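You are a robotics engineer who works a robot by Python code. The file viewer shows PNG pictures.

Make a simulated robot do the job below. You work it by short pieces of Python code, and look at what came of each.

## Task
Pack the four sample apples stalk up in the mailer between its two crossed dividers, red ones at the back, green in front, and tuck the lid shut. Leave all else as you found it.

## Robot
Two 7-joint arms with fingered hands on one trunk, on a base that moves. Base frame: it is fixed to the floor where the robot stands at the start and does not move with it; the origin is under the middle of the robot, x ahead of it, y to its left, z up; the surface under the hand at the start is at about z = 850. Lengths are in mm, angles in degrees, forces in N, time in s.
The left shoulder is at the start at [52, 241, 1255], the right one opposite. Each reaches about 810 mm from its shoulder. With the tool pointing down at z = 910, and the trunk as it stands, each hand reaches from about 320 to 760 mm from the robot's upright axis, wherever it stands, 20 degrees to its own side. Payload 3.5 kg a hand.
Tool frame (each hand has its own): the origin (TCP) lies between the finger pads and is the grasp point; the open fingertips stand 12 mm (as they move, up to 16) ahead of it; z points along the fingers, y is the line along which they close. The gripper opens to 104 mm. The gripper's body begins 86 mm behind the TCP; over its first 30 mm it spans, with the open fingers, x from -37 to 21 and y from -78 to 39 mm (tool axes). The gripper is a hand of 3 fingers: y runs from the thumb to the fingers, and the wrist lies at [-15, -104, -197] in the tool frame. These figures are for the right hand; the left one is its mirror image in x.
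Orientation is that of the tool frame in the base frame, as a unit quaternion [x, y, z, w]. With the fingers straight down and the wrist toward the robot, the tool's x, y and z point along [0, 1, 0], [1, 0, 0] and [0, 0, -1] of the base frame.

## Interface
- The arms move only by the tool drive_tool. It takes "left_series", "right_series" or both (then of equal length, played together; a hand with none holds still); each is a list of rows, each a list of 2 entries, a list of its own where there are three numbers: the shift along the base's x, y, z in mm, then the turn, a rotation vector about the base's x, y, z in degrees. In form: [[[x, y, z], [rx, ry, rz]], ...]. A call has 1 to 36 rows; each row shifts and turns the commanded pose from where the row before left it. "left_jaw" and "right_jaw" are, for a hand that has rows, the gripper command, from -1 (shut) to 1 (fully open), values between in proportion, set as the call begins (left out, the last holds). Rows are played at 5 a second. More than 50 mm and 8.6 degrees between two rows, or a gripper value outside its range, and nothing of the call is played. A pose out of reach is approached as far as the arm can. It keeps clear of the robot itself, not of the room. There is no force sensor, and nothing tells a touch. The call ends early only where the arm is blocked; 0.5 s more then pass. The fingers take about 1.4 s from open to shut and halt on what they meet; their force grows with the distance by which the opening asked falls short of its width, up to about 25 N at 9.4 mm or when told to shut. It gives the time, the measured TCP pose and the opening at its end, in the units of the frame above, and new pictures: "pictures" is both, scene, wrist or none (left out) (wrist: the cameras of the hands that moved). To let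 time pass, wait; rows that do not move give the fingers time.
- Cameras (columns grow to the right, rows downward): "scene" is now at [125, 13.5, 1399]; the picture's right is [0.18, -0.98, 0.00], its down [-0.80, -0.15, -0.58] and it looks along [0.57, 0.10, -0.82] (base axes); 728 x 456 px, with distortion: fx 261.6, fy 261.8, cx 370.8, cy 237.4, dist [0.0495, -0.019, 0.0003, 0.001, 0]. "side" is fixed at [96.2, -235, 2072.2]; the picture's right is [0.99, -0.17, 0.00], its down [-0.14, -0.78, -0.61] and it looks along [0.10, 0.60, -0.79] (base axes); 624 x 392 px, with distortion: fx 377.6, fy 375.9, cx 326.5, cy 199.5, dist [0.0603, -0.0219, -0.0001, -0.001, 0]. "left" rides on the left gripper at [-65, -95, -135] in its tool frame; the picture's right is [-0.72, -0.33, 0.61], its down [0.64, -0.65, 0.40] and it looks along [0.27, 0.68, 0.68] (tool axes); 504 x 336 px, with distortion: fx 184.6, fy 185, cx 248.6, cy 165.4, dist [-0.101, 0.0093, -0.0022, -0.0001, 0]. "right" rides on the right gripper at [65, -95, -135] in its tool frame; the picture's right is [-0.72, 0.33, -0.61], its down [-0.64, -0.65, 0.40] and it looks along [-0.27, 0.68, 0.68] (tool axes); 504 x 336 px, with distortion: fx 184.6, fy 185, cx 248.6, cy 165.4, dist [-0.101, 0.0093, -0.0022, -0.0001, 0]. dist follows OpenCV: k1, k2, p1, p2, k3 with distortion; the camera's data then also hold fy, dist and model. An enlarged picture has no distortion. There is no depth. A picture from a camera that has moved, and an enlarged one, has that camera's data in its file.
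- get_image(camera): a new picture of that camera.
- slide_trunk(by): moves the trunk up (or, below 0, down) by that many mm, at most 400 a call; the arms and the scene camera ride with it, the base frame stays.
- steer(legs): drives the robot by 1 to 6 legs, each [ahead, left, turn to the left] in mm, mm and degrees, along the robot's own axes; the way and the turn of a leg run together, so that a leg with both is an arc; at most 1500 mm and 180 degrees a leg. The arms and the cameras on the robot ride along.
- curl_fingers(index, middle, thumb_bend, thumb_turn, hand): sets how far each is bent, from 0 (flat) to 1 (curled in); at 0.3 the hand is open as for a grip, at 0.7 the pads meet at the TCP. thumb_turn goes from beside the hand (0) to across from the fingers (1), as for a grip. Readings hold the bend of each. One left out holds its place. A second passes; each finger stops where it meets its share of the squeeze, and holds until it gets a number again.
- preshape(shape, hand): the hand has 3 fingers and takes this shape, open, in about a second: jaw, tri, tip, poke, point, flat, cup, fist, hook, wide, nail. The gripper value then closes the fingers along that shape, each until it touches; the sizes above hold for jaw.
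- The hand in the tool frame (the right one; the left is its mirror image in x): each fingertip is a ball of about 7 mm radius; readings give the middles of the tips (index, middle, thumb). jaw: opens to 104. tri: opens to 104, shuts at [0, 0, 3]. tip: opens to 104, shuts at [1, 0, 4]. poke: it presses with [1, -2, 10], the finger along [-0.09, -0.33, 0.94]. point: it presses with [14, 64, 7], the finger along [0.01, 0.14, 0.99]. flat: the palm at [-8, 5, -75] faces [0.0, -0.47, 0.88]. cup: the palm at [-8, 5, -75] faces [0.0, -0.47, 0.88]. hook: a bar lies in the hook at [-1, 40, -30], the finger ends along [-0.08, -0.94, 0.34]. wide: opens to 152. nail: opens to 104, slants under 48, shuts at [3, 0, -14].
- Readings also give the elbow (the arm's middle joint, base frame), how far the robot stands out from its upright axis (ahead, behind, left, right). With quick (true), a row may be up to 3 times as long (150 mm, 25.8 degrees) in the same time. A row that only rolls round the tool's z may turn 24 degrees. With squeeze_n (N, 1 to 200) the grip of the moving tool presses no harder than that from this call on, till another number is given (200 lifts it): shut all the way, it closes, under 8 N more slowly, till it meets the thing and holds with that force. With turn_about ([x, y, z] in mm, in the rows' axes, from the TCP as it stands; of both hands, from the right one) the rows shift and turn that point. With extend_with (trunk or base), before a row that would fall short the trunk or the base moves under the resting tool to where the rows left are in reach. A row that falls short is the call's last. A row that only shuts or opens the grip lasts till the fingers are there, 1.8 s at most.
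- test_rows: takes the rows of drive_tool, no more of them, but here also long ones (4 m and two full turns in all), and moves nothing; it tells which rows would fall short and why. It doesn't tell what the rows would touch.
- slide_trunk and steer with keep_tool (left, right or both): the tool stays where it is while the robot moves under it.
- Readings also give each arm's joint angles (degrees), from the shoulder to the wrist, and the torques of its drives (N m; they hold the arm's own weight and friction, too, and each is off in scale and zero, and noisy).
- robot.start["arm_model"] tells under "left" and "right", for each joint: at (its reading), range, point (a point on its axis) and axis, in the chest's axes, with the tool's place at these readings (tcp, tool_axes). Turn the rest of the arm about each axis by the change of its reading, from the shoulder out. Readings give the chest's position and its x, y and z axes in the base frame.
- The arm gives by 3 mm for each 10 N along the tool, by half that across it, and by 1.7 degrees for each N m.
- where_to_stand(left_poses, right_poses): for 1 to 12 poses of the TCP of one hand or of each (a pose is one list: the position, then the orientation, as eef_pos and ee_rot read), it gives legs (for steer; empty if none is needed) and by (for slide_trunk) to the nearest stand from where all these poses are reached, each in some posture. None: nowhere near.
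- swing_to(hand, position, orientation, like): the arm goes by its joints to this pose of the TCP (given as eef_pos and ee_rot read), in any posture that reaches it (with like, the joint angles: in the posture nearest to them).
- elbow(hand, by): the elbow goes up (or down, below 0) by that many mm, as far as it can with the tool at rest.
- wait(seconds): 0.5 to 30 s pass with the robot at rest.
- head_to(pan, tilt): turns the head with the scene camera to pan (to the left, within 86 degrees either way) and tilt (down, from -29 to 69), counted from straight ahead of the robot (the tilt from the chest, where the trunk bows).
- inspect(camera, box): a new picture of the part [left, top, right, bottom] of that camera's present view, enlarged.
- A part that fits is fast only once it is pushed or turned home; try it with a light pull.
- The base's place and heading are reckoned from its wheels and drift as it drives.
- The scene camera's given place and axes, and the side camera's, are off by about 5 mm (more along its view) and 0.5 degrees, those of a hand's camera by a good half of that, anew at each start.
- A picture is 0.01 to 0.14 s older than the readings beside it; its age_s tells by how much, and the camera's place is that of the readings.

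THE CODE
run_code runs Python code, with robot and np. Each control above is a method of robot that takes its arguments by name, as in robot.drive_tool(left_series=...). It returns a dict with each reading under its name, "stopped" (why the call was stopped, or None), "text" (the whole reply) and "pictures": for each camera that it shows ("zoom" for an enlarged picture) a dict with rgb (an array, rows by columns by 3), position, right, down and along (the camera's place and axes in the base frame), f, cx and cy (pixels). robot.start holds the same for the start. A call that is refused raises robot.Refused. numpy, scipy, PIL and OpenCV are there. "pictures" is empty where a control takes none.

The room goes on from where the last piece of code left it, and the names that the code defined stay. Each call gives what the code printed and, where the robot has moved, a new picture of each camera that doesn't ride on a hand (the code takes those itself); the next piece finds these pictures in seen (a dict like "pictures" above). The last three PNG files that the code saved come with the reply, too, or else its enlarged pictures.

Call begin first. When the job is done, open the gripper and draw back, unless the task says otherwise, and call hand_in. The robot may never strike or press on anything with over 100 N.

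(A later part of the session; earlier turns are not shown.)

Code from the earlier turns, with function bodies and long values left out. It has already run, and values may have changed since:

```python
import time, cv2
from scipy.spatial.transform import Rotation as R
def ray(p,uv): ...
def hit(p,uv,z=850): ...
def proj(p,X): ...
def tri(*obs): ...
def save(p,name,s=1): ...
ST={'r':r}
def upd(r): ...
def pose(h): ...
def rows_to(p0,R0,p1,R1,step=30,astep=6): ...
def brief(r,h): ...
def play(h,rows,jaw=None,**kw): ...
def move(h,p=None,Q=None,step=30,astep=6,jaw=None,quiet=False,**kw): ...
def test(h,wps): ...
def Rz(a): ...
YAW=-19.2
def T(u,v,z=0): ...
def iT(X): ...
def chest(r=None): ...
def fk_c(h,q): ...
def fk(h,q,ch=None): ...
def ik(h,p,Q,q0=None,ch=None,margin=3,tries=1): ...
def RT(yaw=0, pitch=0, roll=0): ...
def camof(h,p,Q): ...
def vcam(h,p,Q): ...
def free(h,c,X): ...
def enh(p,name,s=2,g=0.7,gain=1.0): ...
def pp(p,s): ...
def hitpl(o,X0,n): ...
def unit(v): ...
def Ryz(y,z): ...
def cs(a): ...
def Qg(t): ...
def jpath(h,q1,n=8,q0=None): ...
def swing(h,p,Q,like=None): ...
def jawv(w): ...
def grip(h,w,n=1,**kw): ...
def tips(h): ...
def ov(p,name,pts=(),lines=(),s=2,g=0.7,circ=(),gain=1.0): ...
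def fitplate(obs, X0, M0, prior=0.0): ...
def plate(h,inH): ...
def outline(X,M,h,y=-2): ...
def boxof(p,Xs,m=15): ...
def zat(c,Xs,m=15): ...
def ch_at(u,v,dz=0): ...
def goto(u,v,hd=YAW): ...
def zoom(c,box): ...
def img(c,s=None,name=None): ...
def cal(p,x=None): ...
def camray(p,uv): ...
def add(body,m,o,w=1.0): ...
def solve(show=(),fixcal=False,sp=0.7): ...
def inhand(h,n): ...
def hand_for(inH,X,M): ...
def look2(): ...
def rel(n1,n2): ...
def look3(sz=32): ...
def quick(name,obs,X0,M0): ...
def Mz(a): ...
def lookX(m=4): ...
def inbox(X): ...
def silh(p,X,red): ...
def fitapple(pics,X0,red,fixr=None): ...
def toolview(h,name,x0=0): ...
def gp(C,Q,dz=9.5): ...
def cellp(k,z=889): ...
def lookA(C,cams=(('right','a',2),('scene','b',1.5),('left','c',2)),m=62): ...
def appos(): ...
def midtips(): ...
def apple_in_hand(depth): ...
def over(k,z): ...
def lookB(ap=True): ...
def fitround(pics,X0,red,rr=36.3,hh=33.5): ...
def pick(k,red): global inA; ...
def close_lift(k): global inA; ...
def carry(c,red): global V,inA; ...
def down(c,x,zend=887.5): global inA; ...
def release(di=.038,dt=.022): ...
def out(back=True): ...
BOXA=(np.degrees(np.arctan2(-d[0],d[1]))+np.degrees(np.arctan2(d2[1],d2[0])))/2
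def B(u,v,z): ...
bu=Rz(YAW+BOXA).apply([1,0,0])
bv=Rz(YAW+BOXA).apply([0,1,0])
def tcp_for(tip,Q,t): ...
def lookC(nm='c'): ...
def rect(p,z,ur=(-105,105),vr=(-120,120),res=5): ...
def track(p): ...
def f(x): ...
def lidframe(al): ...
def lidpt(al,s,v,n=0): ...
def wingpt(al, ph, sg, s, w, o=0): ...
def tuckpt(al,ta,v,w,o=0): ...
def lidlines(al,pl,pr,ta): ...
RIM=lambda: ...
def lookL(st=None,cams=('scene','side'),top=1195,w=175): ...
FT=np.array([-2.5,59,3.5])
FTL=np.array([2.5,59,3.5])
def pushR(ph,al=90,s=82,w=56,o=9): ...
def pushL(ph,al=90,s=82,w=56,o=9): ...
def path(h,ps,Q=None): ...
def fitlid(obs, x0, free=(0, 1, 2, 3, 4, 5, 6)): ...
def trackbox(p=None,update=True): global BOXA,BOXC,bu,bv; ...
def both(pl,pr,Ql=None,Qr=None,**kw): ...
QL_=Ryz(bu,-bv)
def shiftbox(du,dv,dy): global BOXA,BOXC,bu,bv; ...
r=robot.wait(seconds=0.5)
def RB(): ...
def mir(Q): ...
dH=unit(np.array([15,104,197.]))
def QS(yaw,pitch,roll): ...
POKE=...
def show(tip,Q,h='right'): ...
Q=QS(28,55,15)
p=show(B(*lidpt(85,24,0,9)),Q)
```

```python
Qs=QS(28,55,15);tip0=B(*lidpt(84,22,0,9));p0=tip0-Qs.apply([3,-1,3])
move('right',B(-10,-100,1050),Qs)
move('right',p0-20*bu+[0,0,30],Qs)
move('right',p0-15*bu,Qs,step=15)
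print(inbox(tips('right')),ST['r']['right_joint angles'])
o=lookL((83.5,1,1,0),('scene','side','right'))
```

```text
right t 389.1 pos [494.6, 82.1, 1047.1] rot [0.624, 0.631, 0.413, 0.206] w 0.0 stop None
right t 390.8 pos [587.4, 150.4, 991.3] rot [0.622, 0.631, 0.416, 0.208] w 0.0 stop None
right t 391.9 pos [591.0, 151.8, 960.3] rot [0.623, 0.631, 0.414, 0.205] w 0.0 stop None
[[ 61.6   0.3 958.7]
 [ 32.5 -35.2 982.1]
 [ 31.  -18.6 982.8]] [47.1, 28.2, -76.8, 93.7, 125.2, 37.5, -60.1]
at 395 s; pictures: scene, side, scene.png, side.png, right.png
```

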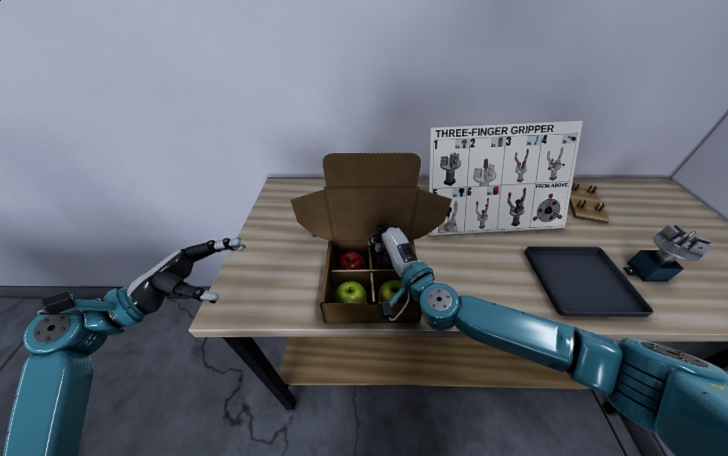

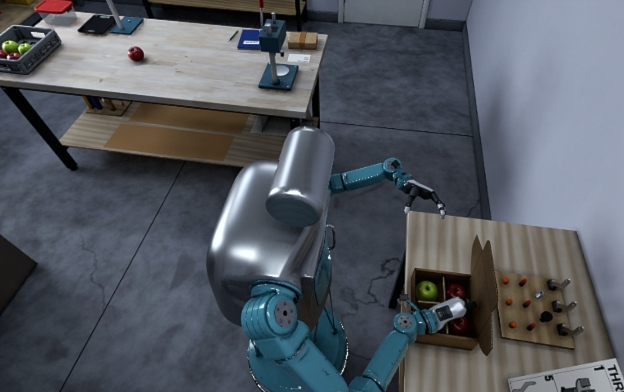

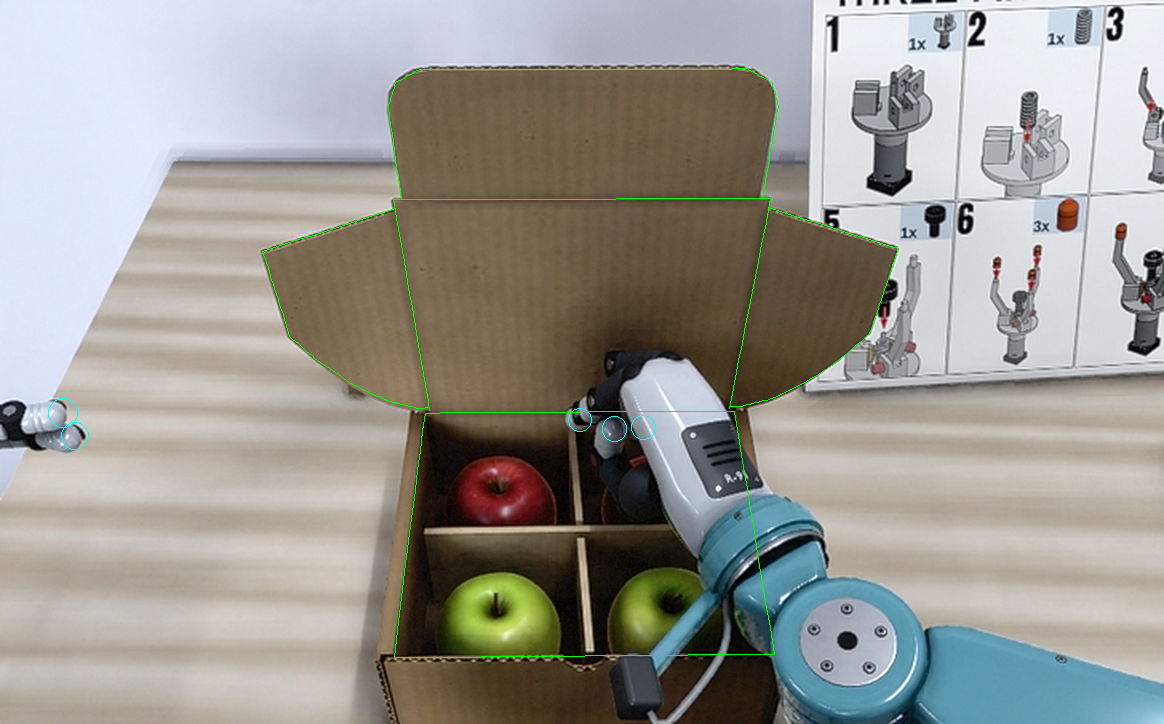

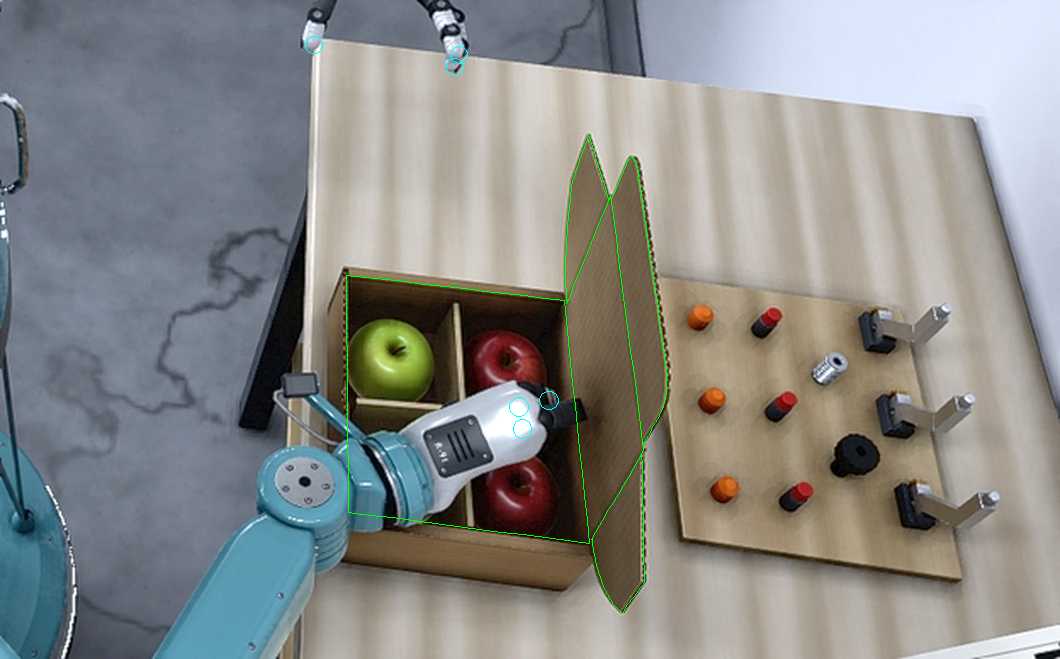

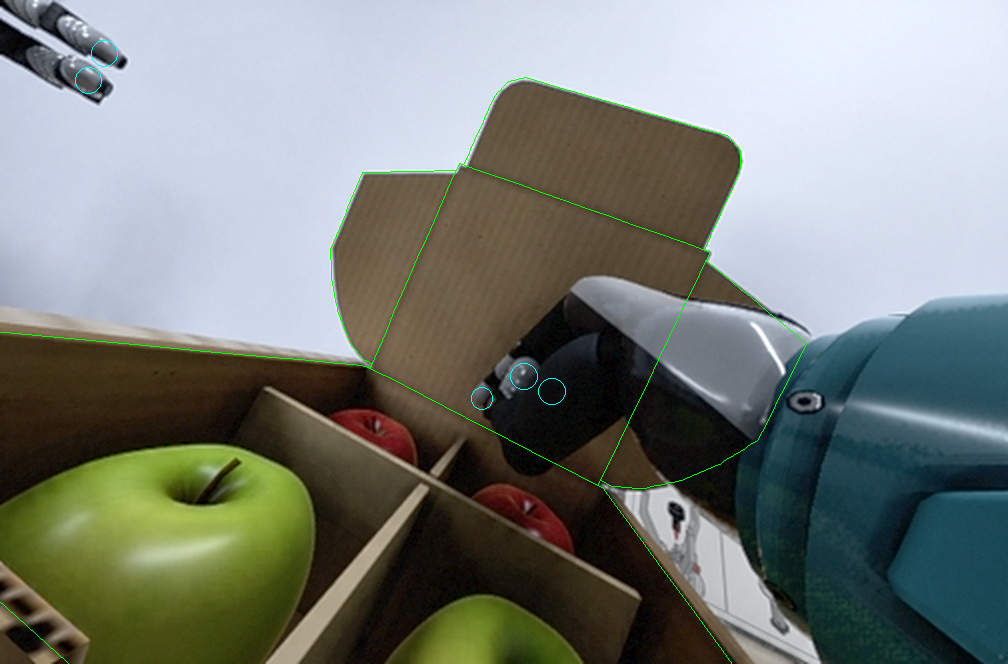

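```python
move('right',p0+15*bu,Qs,step=4)
print(inbox(tips('right')))
o=lookL((83.5,1,1,0),('scene','side'))
```

```text
right t 398.7 pos [621.4, 142.1, 961.7] rot [0.623, 0.631, 0.415, 0.206] w 0.0 stop None
[[ 93.5   0.3 960.1]
 [ 64.5 -35.5 984.5]
 [ 62.8 -18.6 984.2]]
at 401 s; pictures: scene, side, scene.png, side.png
```

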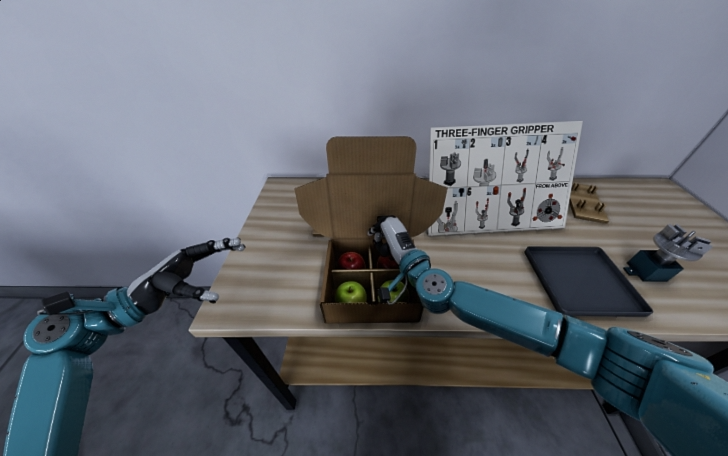

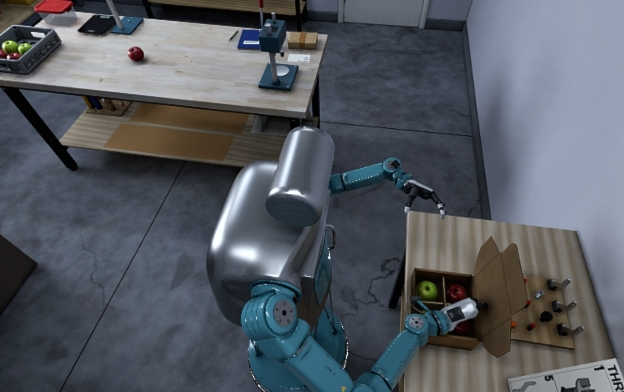

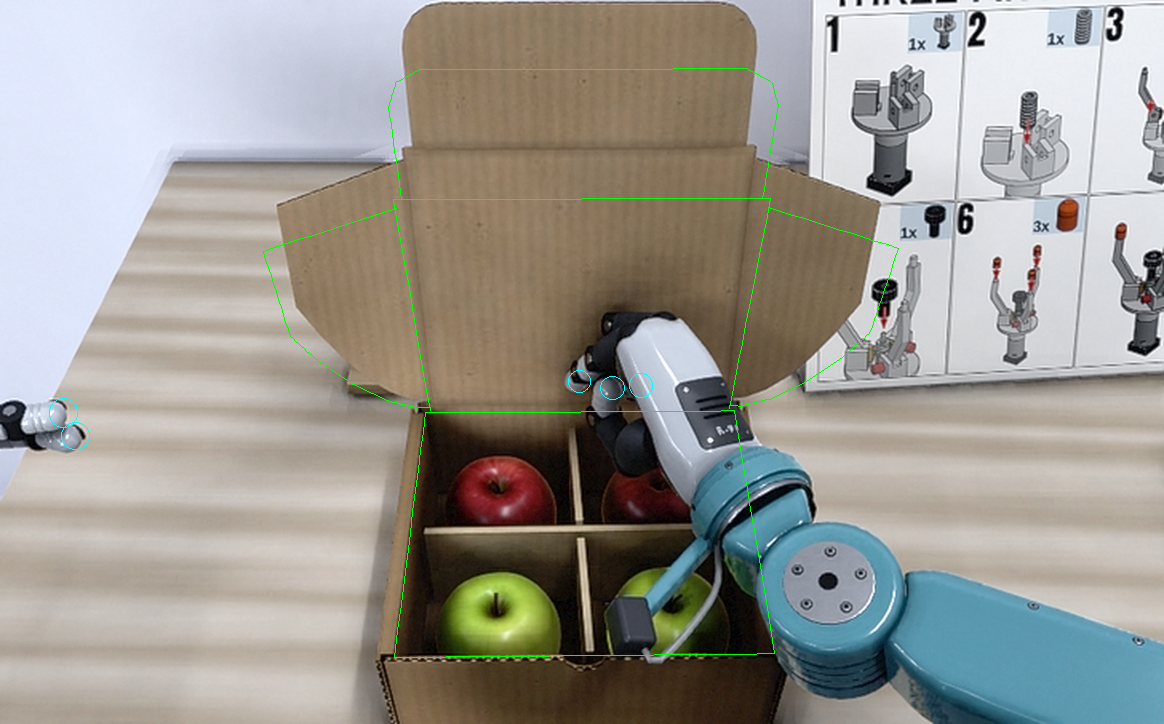

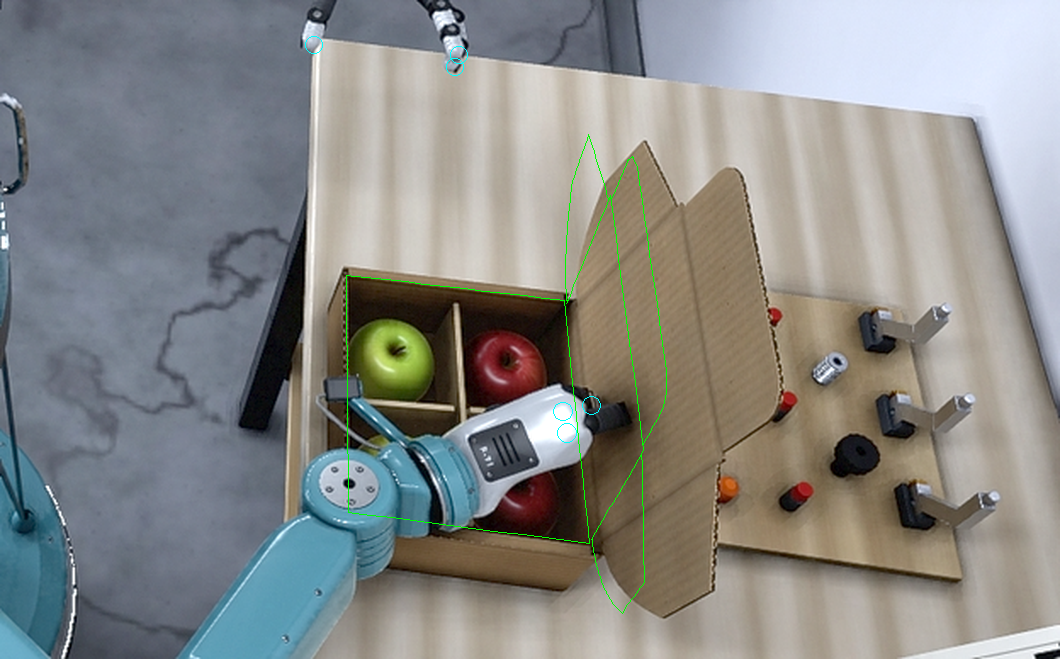

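```python
def lidangle(p,cands=np.arange(60,125,0.5),ta=0):
    # best lid angle from edge strength along the lid's crease outline and flap in a picture
    q=cal(p);g=cv2.GaussianBlur(cv2.cvtColor(p['rgb'],cv2.COLOR_RGB2GRAY).astype(np.float32),(0,0),1.0)
    m=np.hypot(cv2.Sobel(g,cv2.CV_32F,1,0),cv2.Sobel(g,cv2.CV_32F,0,1));best=[]
    for al in cands:
        pts=[tuckpt(al,ta,sg*92,w) for sg in(1,-1) for w in np.linspace(5,55,12)]+[tuckpt(al,ta,v,76) for v in np.linspace(-65,65,24)]
        uv=np.array([proj(q,B(*x)) for x in pts]).round().astype(int)
        ok=(uv[:,0]>=0)&(uv[:,0]<m.shape[1])&(uv[:,1]>=0)&(uv[:,1]<m.shape[0])
        best.append(np.minimum(m[uv[ok,1],uv[ok,0]],120).sum()/len(pts))
    return cands[int(np.argmax(best))],max(best)
print(lidangle(o['scene']),lidangle(o['side']))
move('right',p0-20*bu,Qs,step=8)
move('right',B(0,-40,1020),Qs)
o=lookL((90,1,1,0),('scene','side'))
print(lidangle(o['scene']),lidangle(o['side']))
```

```text
Traceback (most recent call last):
  File "code105", line 11, in <module>
    print(lidangle(o['scene']),lidangle(o['side']))
          ~~~~~~~~^^^^^^^^^^^^
  File "code105", line 8, in lidangle
    ok=(uv[:,0]>=0)&(uv[:,0]<m.shape[1])&(uv[:,1]>=0)&(uv[:,1]<m.shape[0])
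                                          ~~^^^^^
IndexError: index 1 is out of bounds for axis 1 with size 1
at 401 s; pictures: none, as the robot has not moved
```

```python
def edgemap(p):
    g=cv2.GaussianBlur(cv2.cvtColor(p['rgb'],cv2.COLOR_RGB2GRAY).astype(np.float32),(0,0),1.0)
    return np.hypot(cv2.Sobel(g,cv2.CV_32F,1,0),cv2.Sobel(g,cv2.CV_32F,0,1))
def escore(q,m,pts):
    uv=np.array(proj(q,np.array([B(*x) for x in pts]))).reshape(-1,2).round().astype(int)
    ok=(uv[:,0]>=0)&(uv[:,0]<m.shape[1])&(uv[:,1]>=0)&(uv[:,1]<m.shape[0])
    return np.minimum(m[uv[ok,1],uv[ok,0]],100).sum()/len(pts)
def lidangle(p,cands=np.arange(60,125,0.5),ta=0):
    q=cal(p);m=edgemap(p)
    sc=[escore(q,m,[tuckpt(al,ta,sg*92,w) for sg in(1,-1) for w in np.linspace(5,55,12)]+[tuckpt(al,ta,v,76) for v in np.linspace(-65,65,24)]) for al in cands]
    return cands[int(np.argmax(sc))],round(float(max(sc)))
print(lidangle(o['scene']),lidangle(o['side']))
move('right',p0-20*bu,Qs,step=8)
move('right',B(0,-40,1020),Qs)
o=lookL((90,1,1,0),('scene','side'))
print(lidangle(o['scene']),lidangle(o['side']))
```

```text
(np.float64(101.0), 76) (np.float64(100.0), 86)
right t 404.3 pos [588.7, 152.6, 959.7] rot [0.624, 0.63, 0.413, 0.206] w 0.0 stop None
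right t 405.7 pos [519.8, 135.2, 1020.7] rot [0.623, 0.631, 0.414, 0.206] w 0.0 stop None
(np.float64(99.0), 96) (np.float64(97.5), 87)
at 408 s; pictures: scene, side, scene.png, side.png
```

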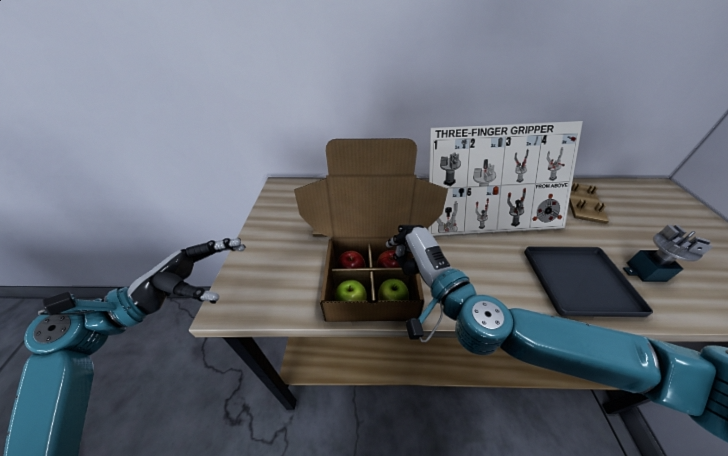

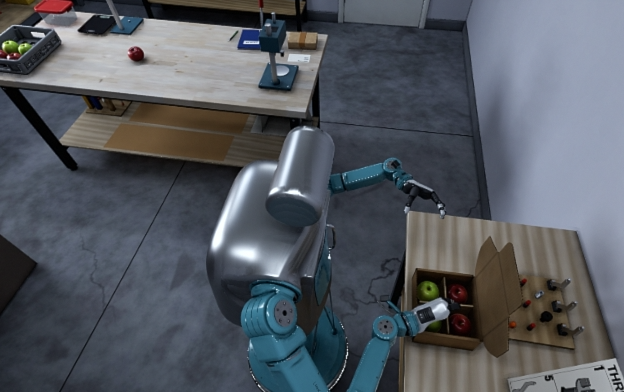

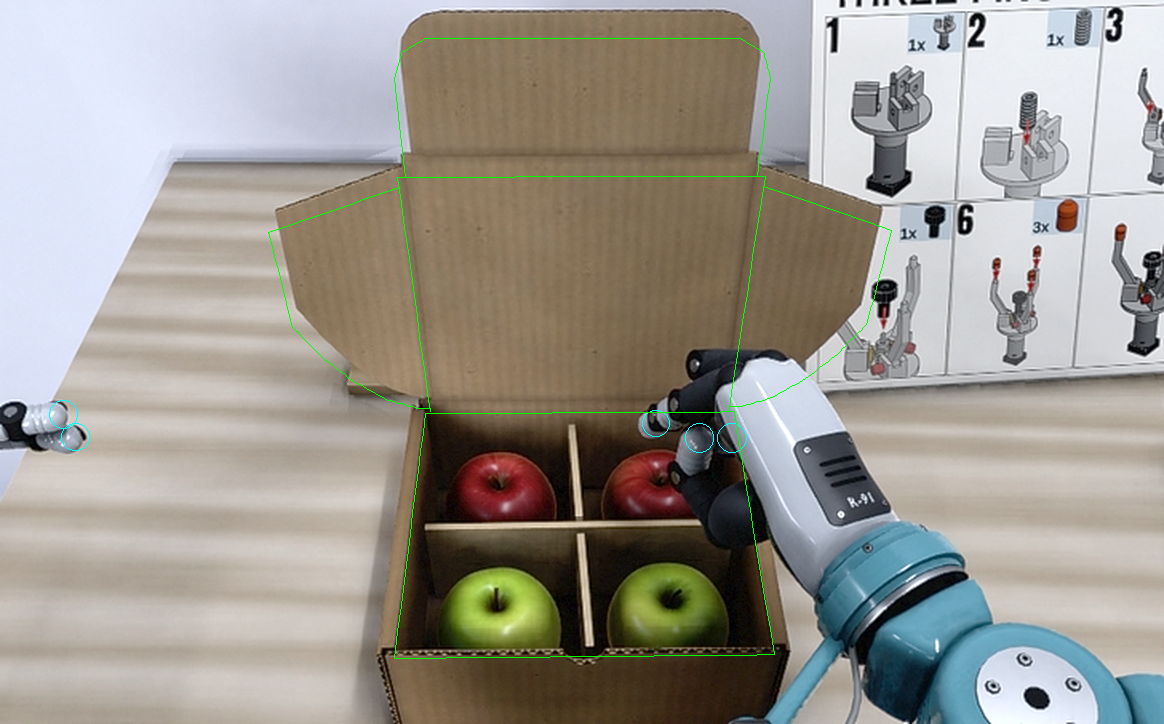

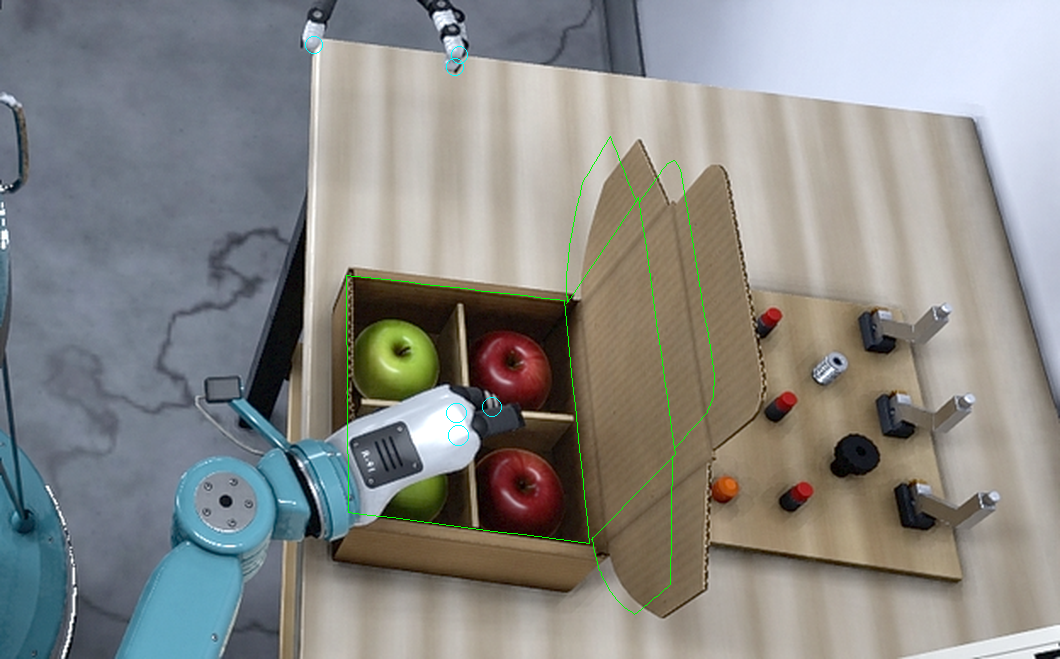

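```python
trackbox()
for Qf in (Rz(BOXA)*RT(70,25),QS(35,25,20),QS(45,20,0)):
    p=show(B(-115,0,915),Qf)
    test('right',[(B(-90,-20,1010),Qf),(p+[0,0,60],Qf),(p,Qf),(p+45*bu,Qf)])
```

```text
box moved 4.2 0.0 0.0 score [0.96, 0.92] ok now [450.5 339.9] 1.51
   [-115.   -0.  915.] 7
   [-124.    9.  939.] 9
   [-128.   28.  962.] 13
   [-122.   20.  981.] 15
   [-154.  -17. 1011.] 35
   [-162.  -38.  990.] 18
   [-255.  -67. 1002.] 30
   [-216. -103. 1089.] 50
right hand would fall short: row 1, 2, 3, 4 (row 1: joint 3, 5 at its end (1 is at the shoulder); short by 19.0 mm and 15.0 degrees; another posture of the arm reaches the last pose; with extend_with the robot looks for a place from which the rows are in reach)
right fingertips at the last pose, as now bent (base frame): [[474.0, 196.0, 915.0], [459.0, 192.0, 964.0], [451.0, 201.0, 953.0]]
   [-115.   -0.  915.] 7
   [-114.   -6.  941.] 9
   [-102.   -9.  969.] 13
   [-103.  -28.  977.] 15
   [-149.  -52.  999.] 35
   [-171.  -46.  979.] 18
   [-256.  -21. 1021.] 30
   [-251. -118. 1052.] 50
right hand would fall short: row 1, 2, 3, 4 (row 1: joint 5 at its end (1 is at the shoulder); short by 40.0 mm and 14.0 degrees; another posture of the arm reaches the last pose; with extend_with the robot looks for a place from which the rows are in reach)
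right fingertips at the last pose, as now bent (base frame): [[474.0, 194.0, 915.0], [453.0, 169.0, 955.0], [455.0, 185.0, 954.0]]
   [-115.   -0.  915.] 7
   [-116.    1.  942.] 9
   [-109.    9.  970.] 13
   [-104.   -7.  983.] 15
   [-141.  -42. 1007.] 35
   [-160.  -49.  984.] 18
   [-255.  -52. 1013.] 30
   [-219. -130. 1068.] 50
right hand would fall short: row 1, 2, 3 (row 1: joint 3, 5 at its end (1 is at the shoulder); short by 9.0 mm and 4.0 degrees; another posture of the arm reaches the last pose; with extend_with the robot looks for a place from which the rows are in reach)
right fingertips at the last pose, as now bent (base frame): [[474.0, 195.0, 915.0], [460.0, 175.0, 961.0], [456.0, 190.0, 955.0]]
at 411 s; pictures: scene, side, 686_zoom.png
```

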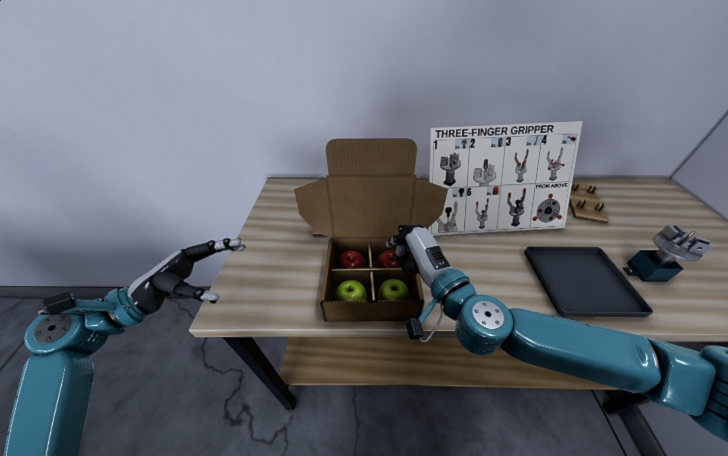

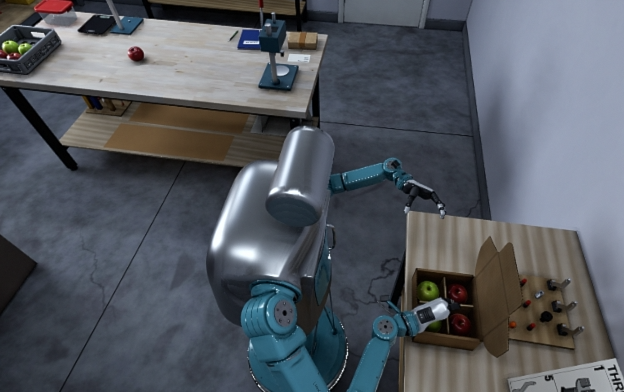

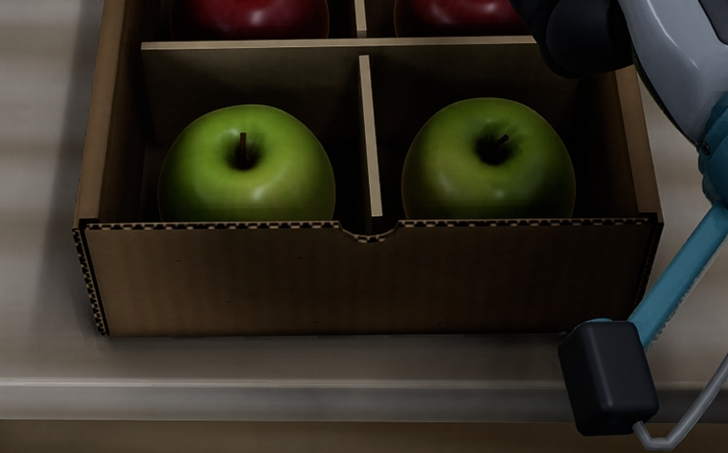

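```python
o=lookL(None,('scene',));print(lidangle(o['scene']))
for j in robot.start['arm_model']['right']['joints'] if 'joints' in robot.start['arm_model']['right'] else []: print(j['range'])
Qs=QS(36,72,15);ps=show(B(*lidpt(97,78,48,8.5)),Qs)
test('right',[(ps-40*bu,Qs),(ps,Qs)])
AL=97
test('left',[(pushL(0,AL,74,60,30)+60*bv,QL_),(pushL(0,AL,74,60,30),QL_)]+[(pushL(ph,AL,74,60),QL_) for ph in(0,45,90,125)])
print(inbox(pushL(0,AL,74,60,30)),inbox(pushL(125,AL,74,60)),ST['r']['left_joint angles'])
```

```text
(np.float64(97.5), 94)
   [  91.   48. 1016.] 7
   [  77.   33. 1033.] 9
   [  68.   18. 1058.] 13
   [  66.   -3. 1056.] 15
   [  21.  -28. 1033.] 35
   [  16.  -12. 1007.] 18
   [-79.   4. 989.] 30
   [-78. -97. 980.] 50
every row is in reach
right fingertips at the last pose, as now bent (base frame): [[641.0, 190.0, 1018.0], [600.0, 160.0, 1026.0], [601.0, 176.0, 1028.0]]
every row is in reach
left fingertips at the last pose, as now bent (base frame): [[601.0, 225.0, 1027.0], [602.0, 224.0, 1010.0], [489.0, 261.0, 1021.0]]
[  69.7  158.3 1010.3] [ -13.9   71.2 1020.6] [0.2, 22.1, 22.5, 102.2, 106.9, -67.4, 16.1]
at 415 s; pictures: scene, side, scene.png
```

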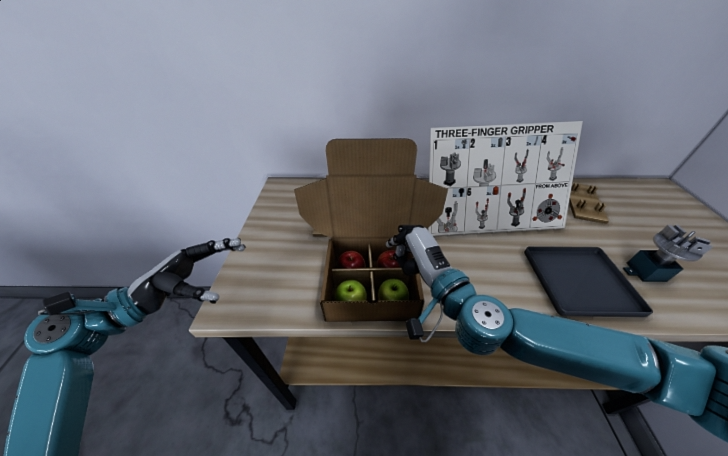

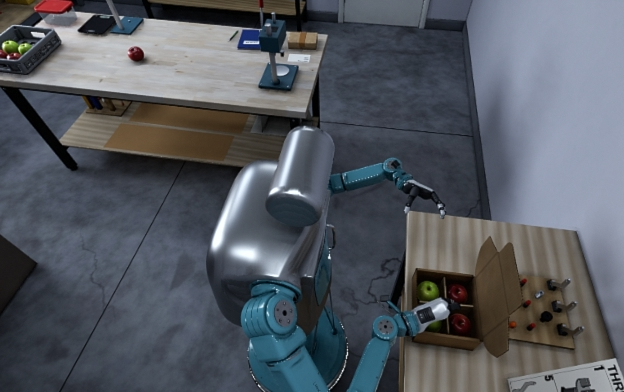

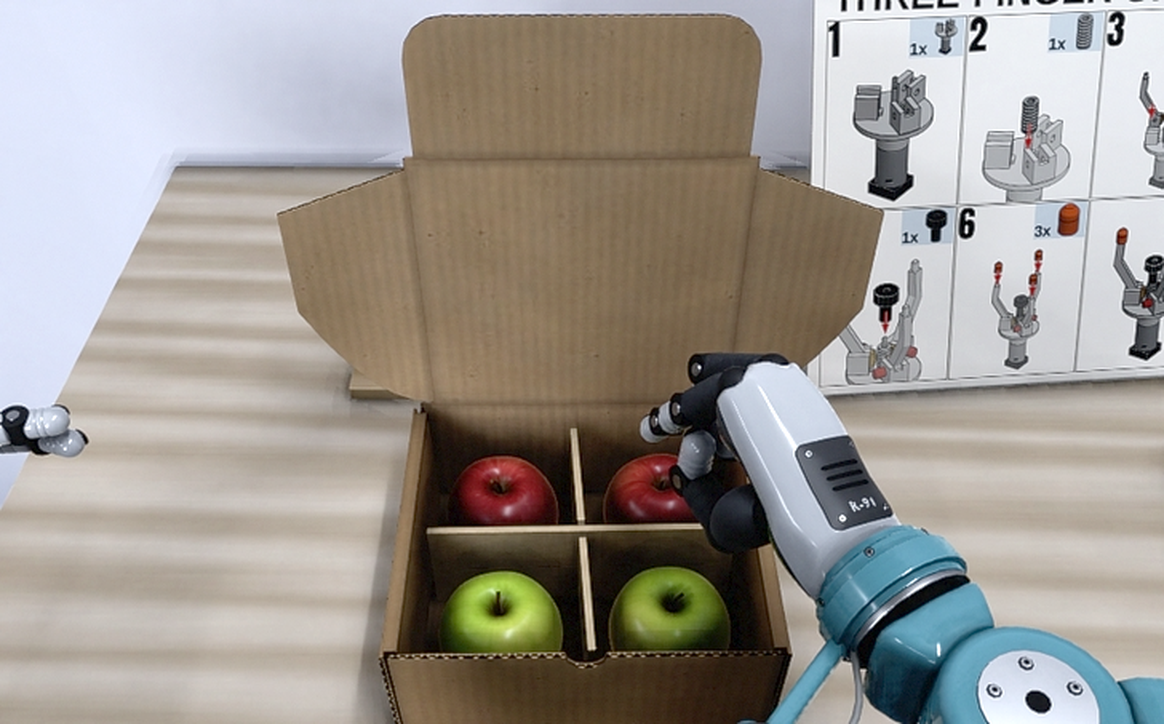

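```python
Qs=QS(36,60,8);ps=show(B(*lidpt(97,84,48,9)),Qs)
move('right',ps-35*bu,Qs);move('right',ps,Qs,step=8)
pa=pushL(0,AL,78,60,28)
move('left',pa+70*bv,QL_);move('left',pa,QL_,step=15)
print(inbox(tips('right')),inbox(tips('left')))
o=lookL((97.5,1,1,0),('scene','side','left'))
```

```text
[  91.   48. 1022.] 7
   [  79.   37. 1043.] 9
   [  73.   29. 1072.] 13
   [  70.    7. 1075.] 15
   [  23.  -21. 1061.] 35
   [  16.  -11. 1033.] 18
   [ -81.    2. 1020.] 30
   [ -80.  -99. 1033.] 50
right t 418.6 pos [606.9, 197.7, 1022.8] rot [0.537, 0.681, 0.435, 0.243] w 0.0 stop None
right t 420.2 pos [636.7, 187.1, 1025.9] rot [0.537, 0.68, 0.435, 0.243] w 0.0 stop None
left t 421.8 pos [673.7, 369.0, 1015.5] rot [-0.567, -0.422, 0.568, -0.422] w 95.4 stop None
left t 423.4 pos [648.5, 302.4, 1013.1] rot [0.567, 0.423, -0.567, 0.423] w 95.4 stop None
[[  90.9   48.3 1025.9]
 [  62.2   11.  1045.1]
 [  58.7   26.8 1045.1]] [[ 125.4  155.5 1019.3]
 [ 125.7  155.5 1002.3]
 [   6.   155.5 1013.1]]
at 426 s; pictures: scene, side, scene.png, side.png, left.png
```

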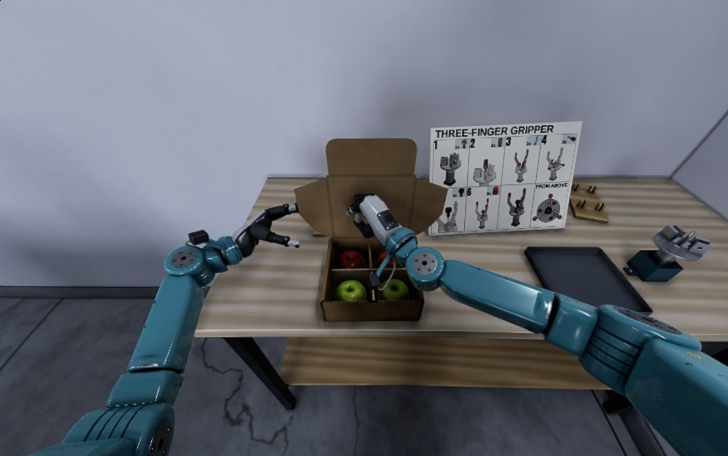

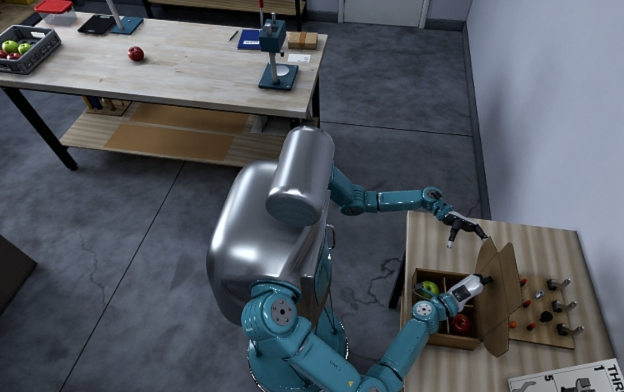

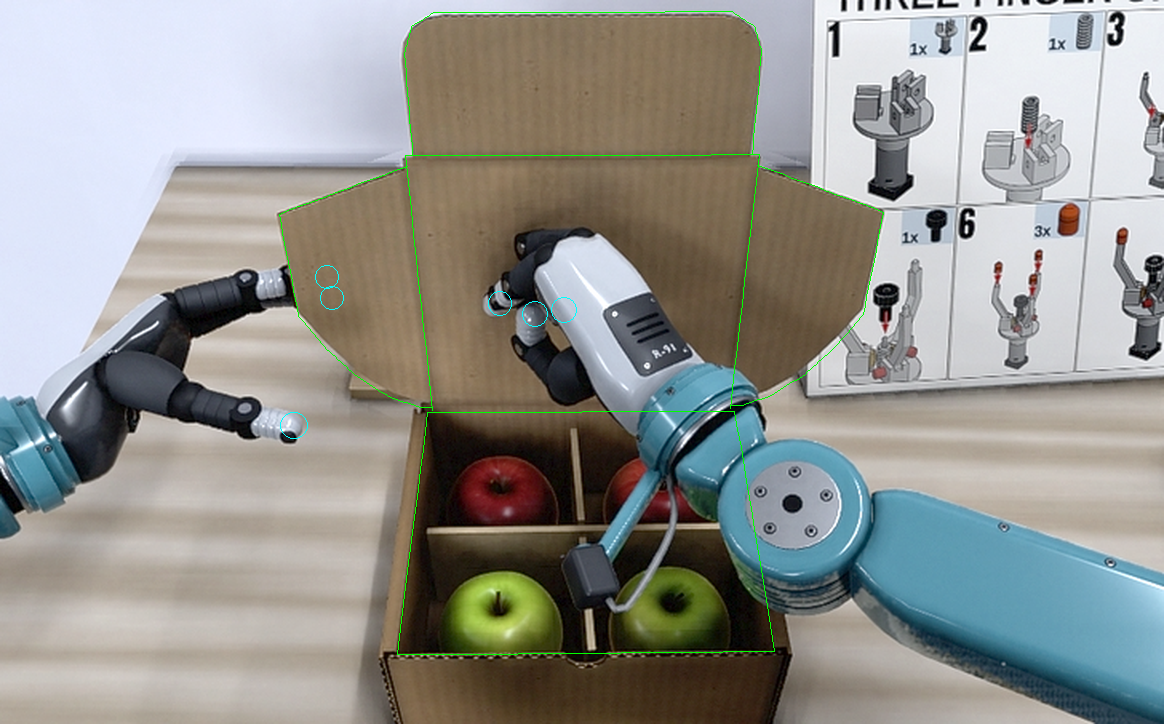

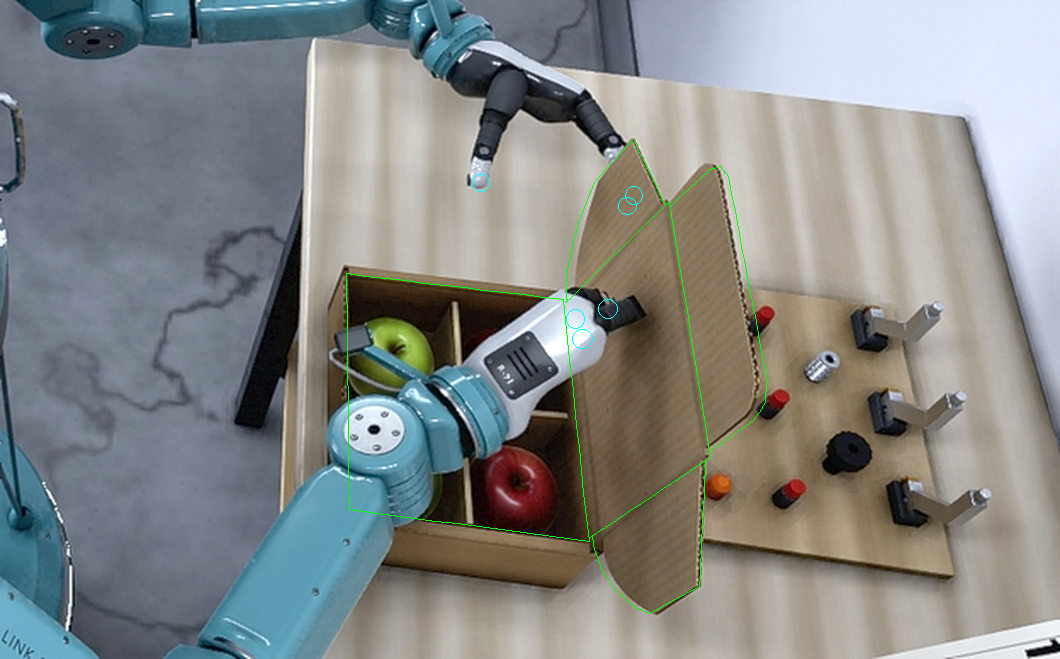

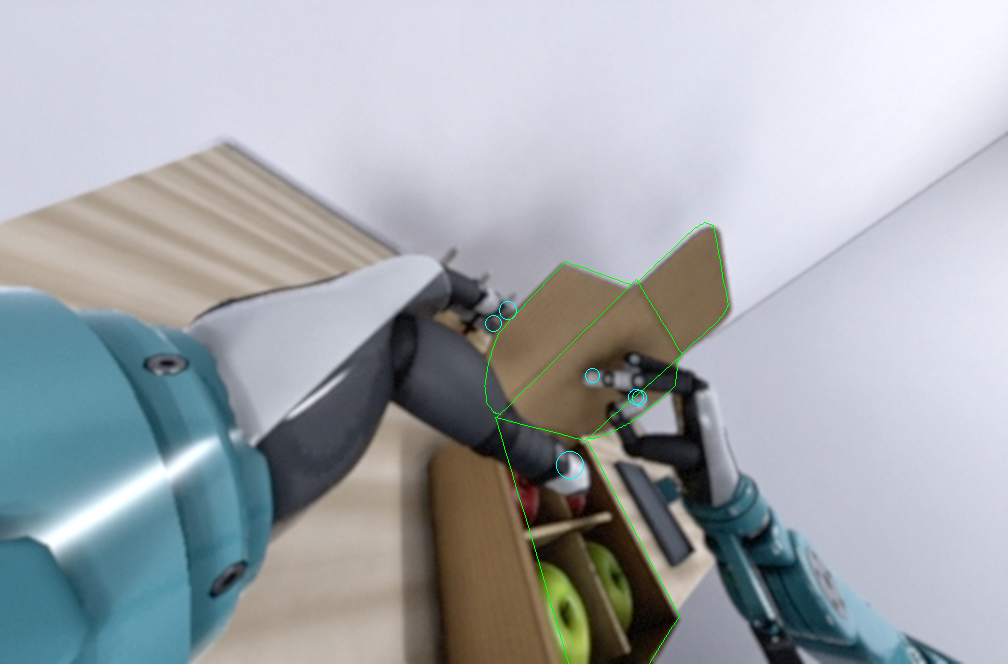

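```python
ps_=[pushL(0,AL,80,60,o_) for o_ in(22,16,10)]+[pushL(ph,AL,80,60) for ph in np.arange(5,51,5)]
r=play('left',path('left',ps_,QL_));brief(r,'left')
o=lookL((97,50,1,0),('scene','side'))
```

```text
left t 431.5 pos [582.8, 311.1, 1024.5] rot [0.569, 0.42, -0.568, 0.421] w 95.3 stop None
at 434 s; pictures: scene, side, scene.png, side.png
```

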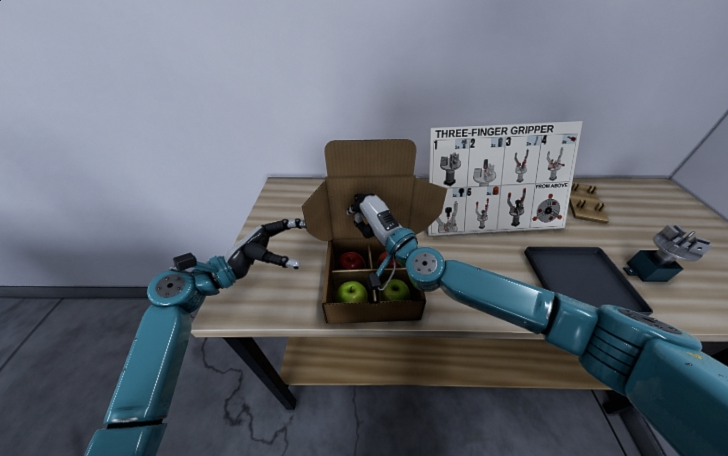

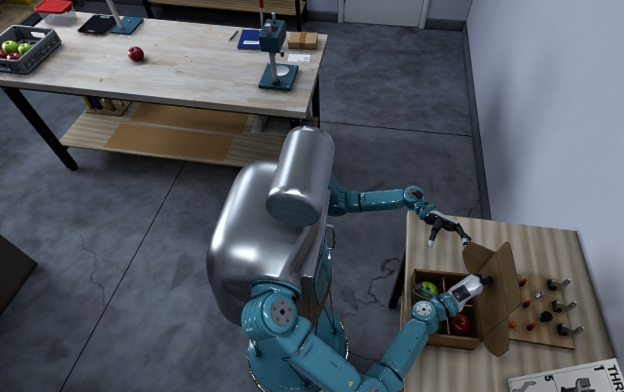

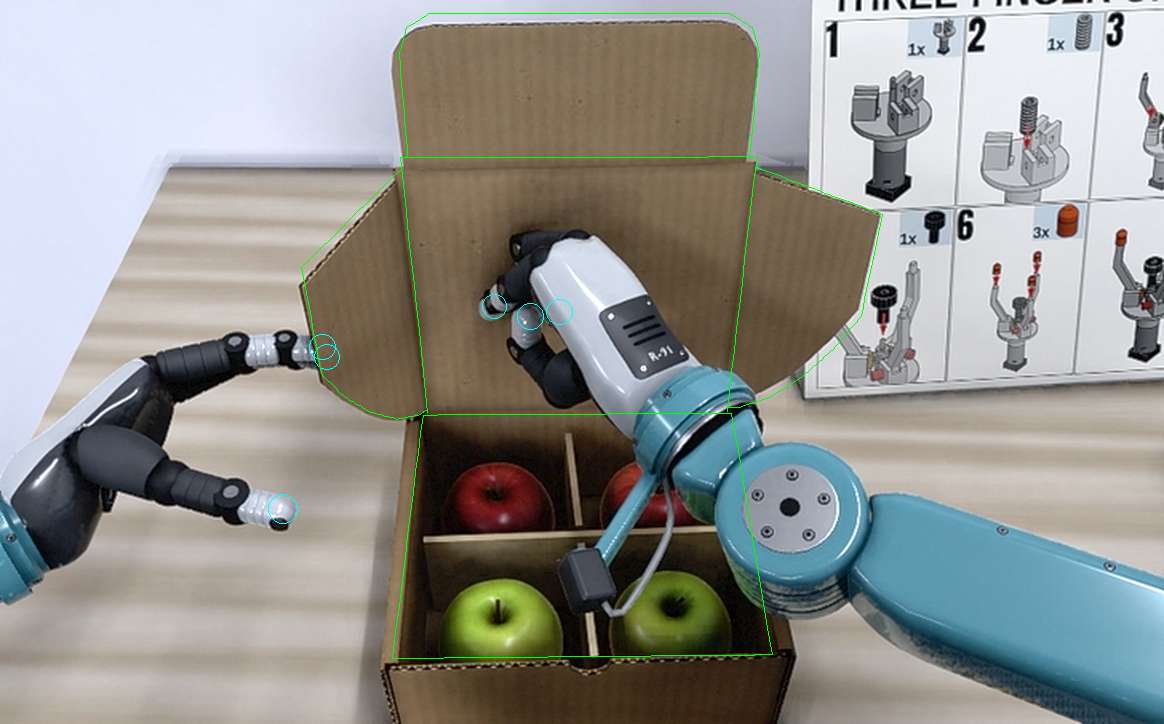

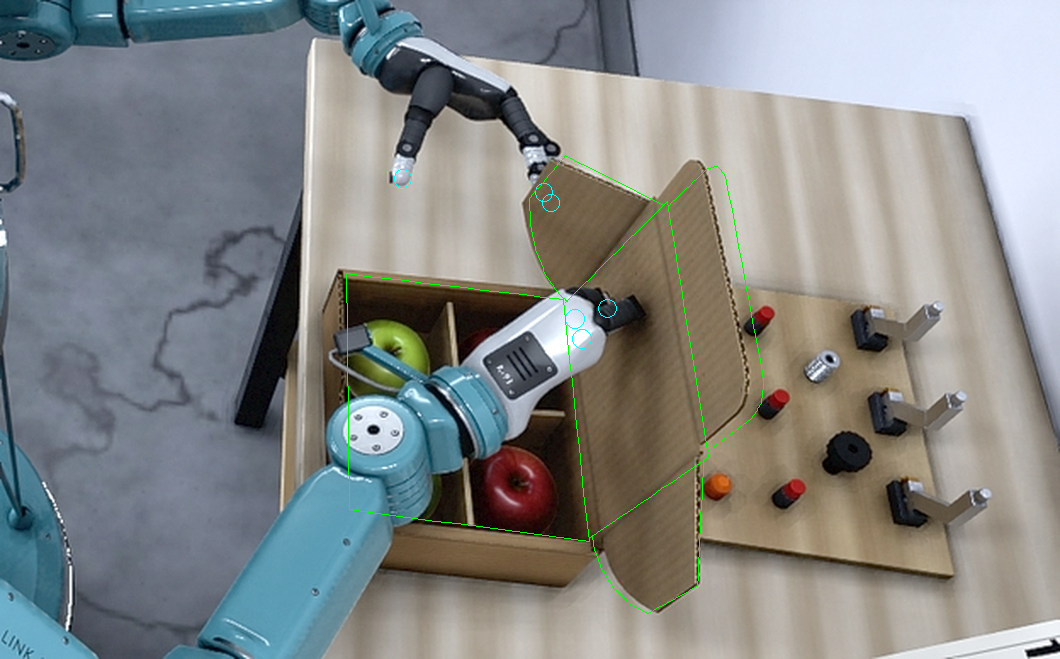

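```python
trackbox();print(lidangle(o['scene']),inbox(tips('left')),inbox(tips('right')))
AL=97
ps_=[pushL(ph,AL,80,60) for ph in np.arange(55,96,5)]
print(inbox(ps_[0]),inbox(pose('left')[0]))
r=play('left',path('left',ps_,QL_));brief(r,'left')
trackbox()
o=lookL((97,95,1,0),('scene','side'))
```

```text
box moved -2.0 -1.2 1.56 score [0.96, 0.86] ok now [448.5 338.6] 3.07
(np.float64(95.0), 96) [[  55.9  141.3 1030.9]
 [  66.4  142.7 1013.8]
 [ -53.3  147.  1024.4]] [[  94.    47.6 1025.5]
 [  64.1   10.5 1044.9]
 [  61.1   26.4 1044.9]]
[  -2.9  141.6 1025.3] [   7.4  146.7 1024.5]
left t 439.4 pos [543.2, 277.6, 1027.1] rot [0.568, 0.424, -0.566, 0.421] w 95.5 stop None
box moved 0.0 0.1 0.0 score [0.95, 0.87] ok now [448.5 338.7] 3.07
at 440 s; pictures: scene, side, scene.png, side.png
```

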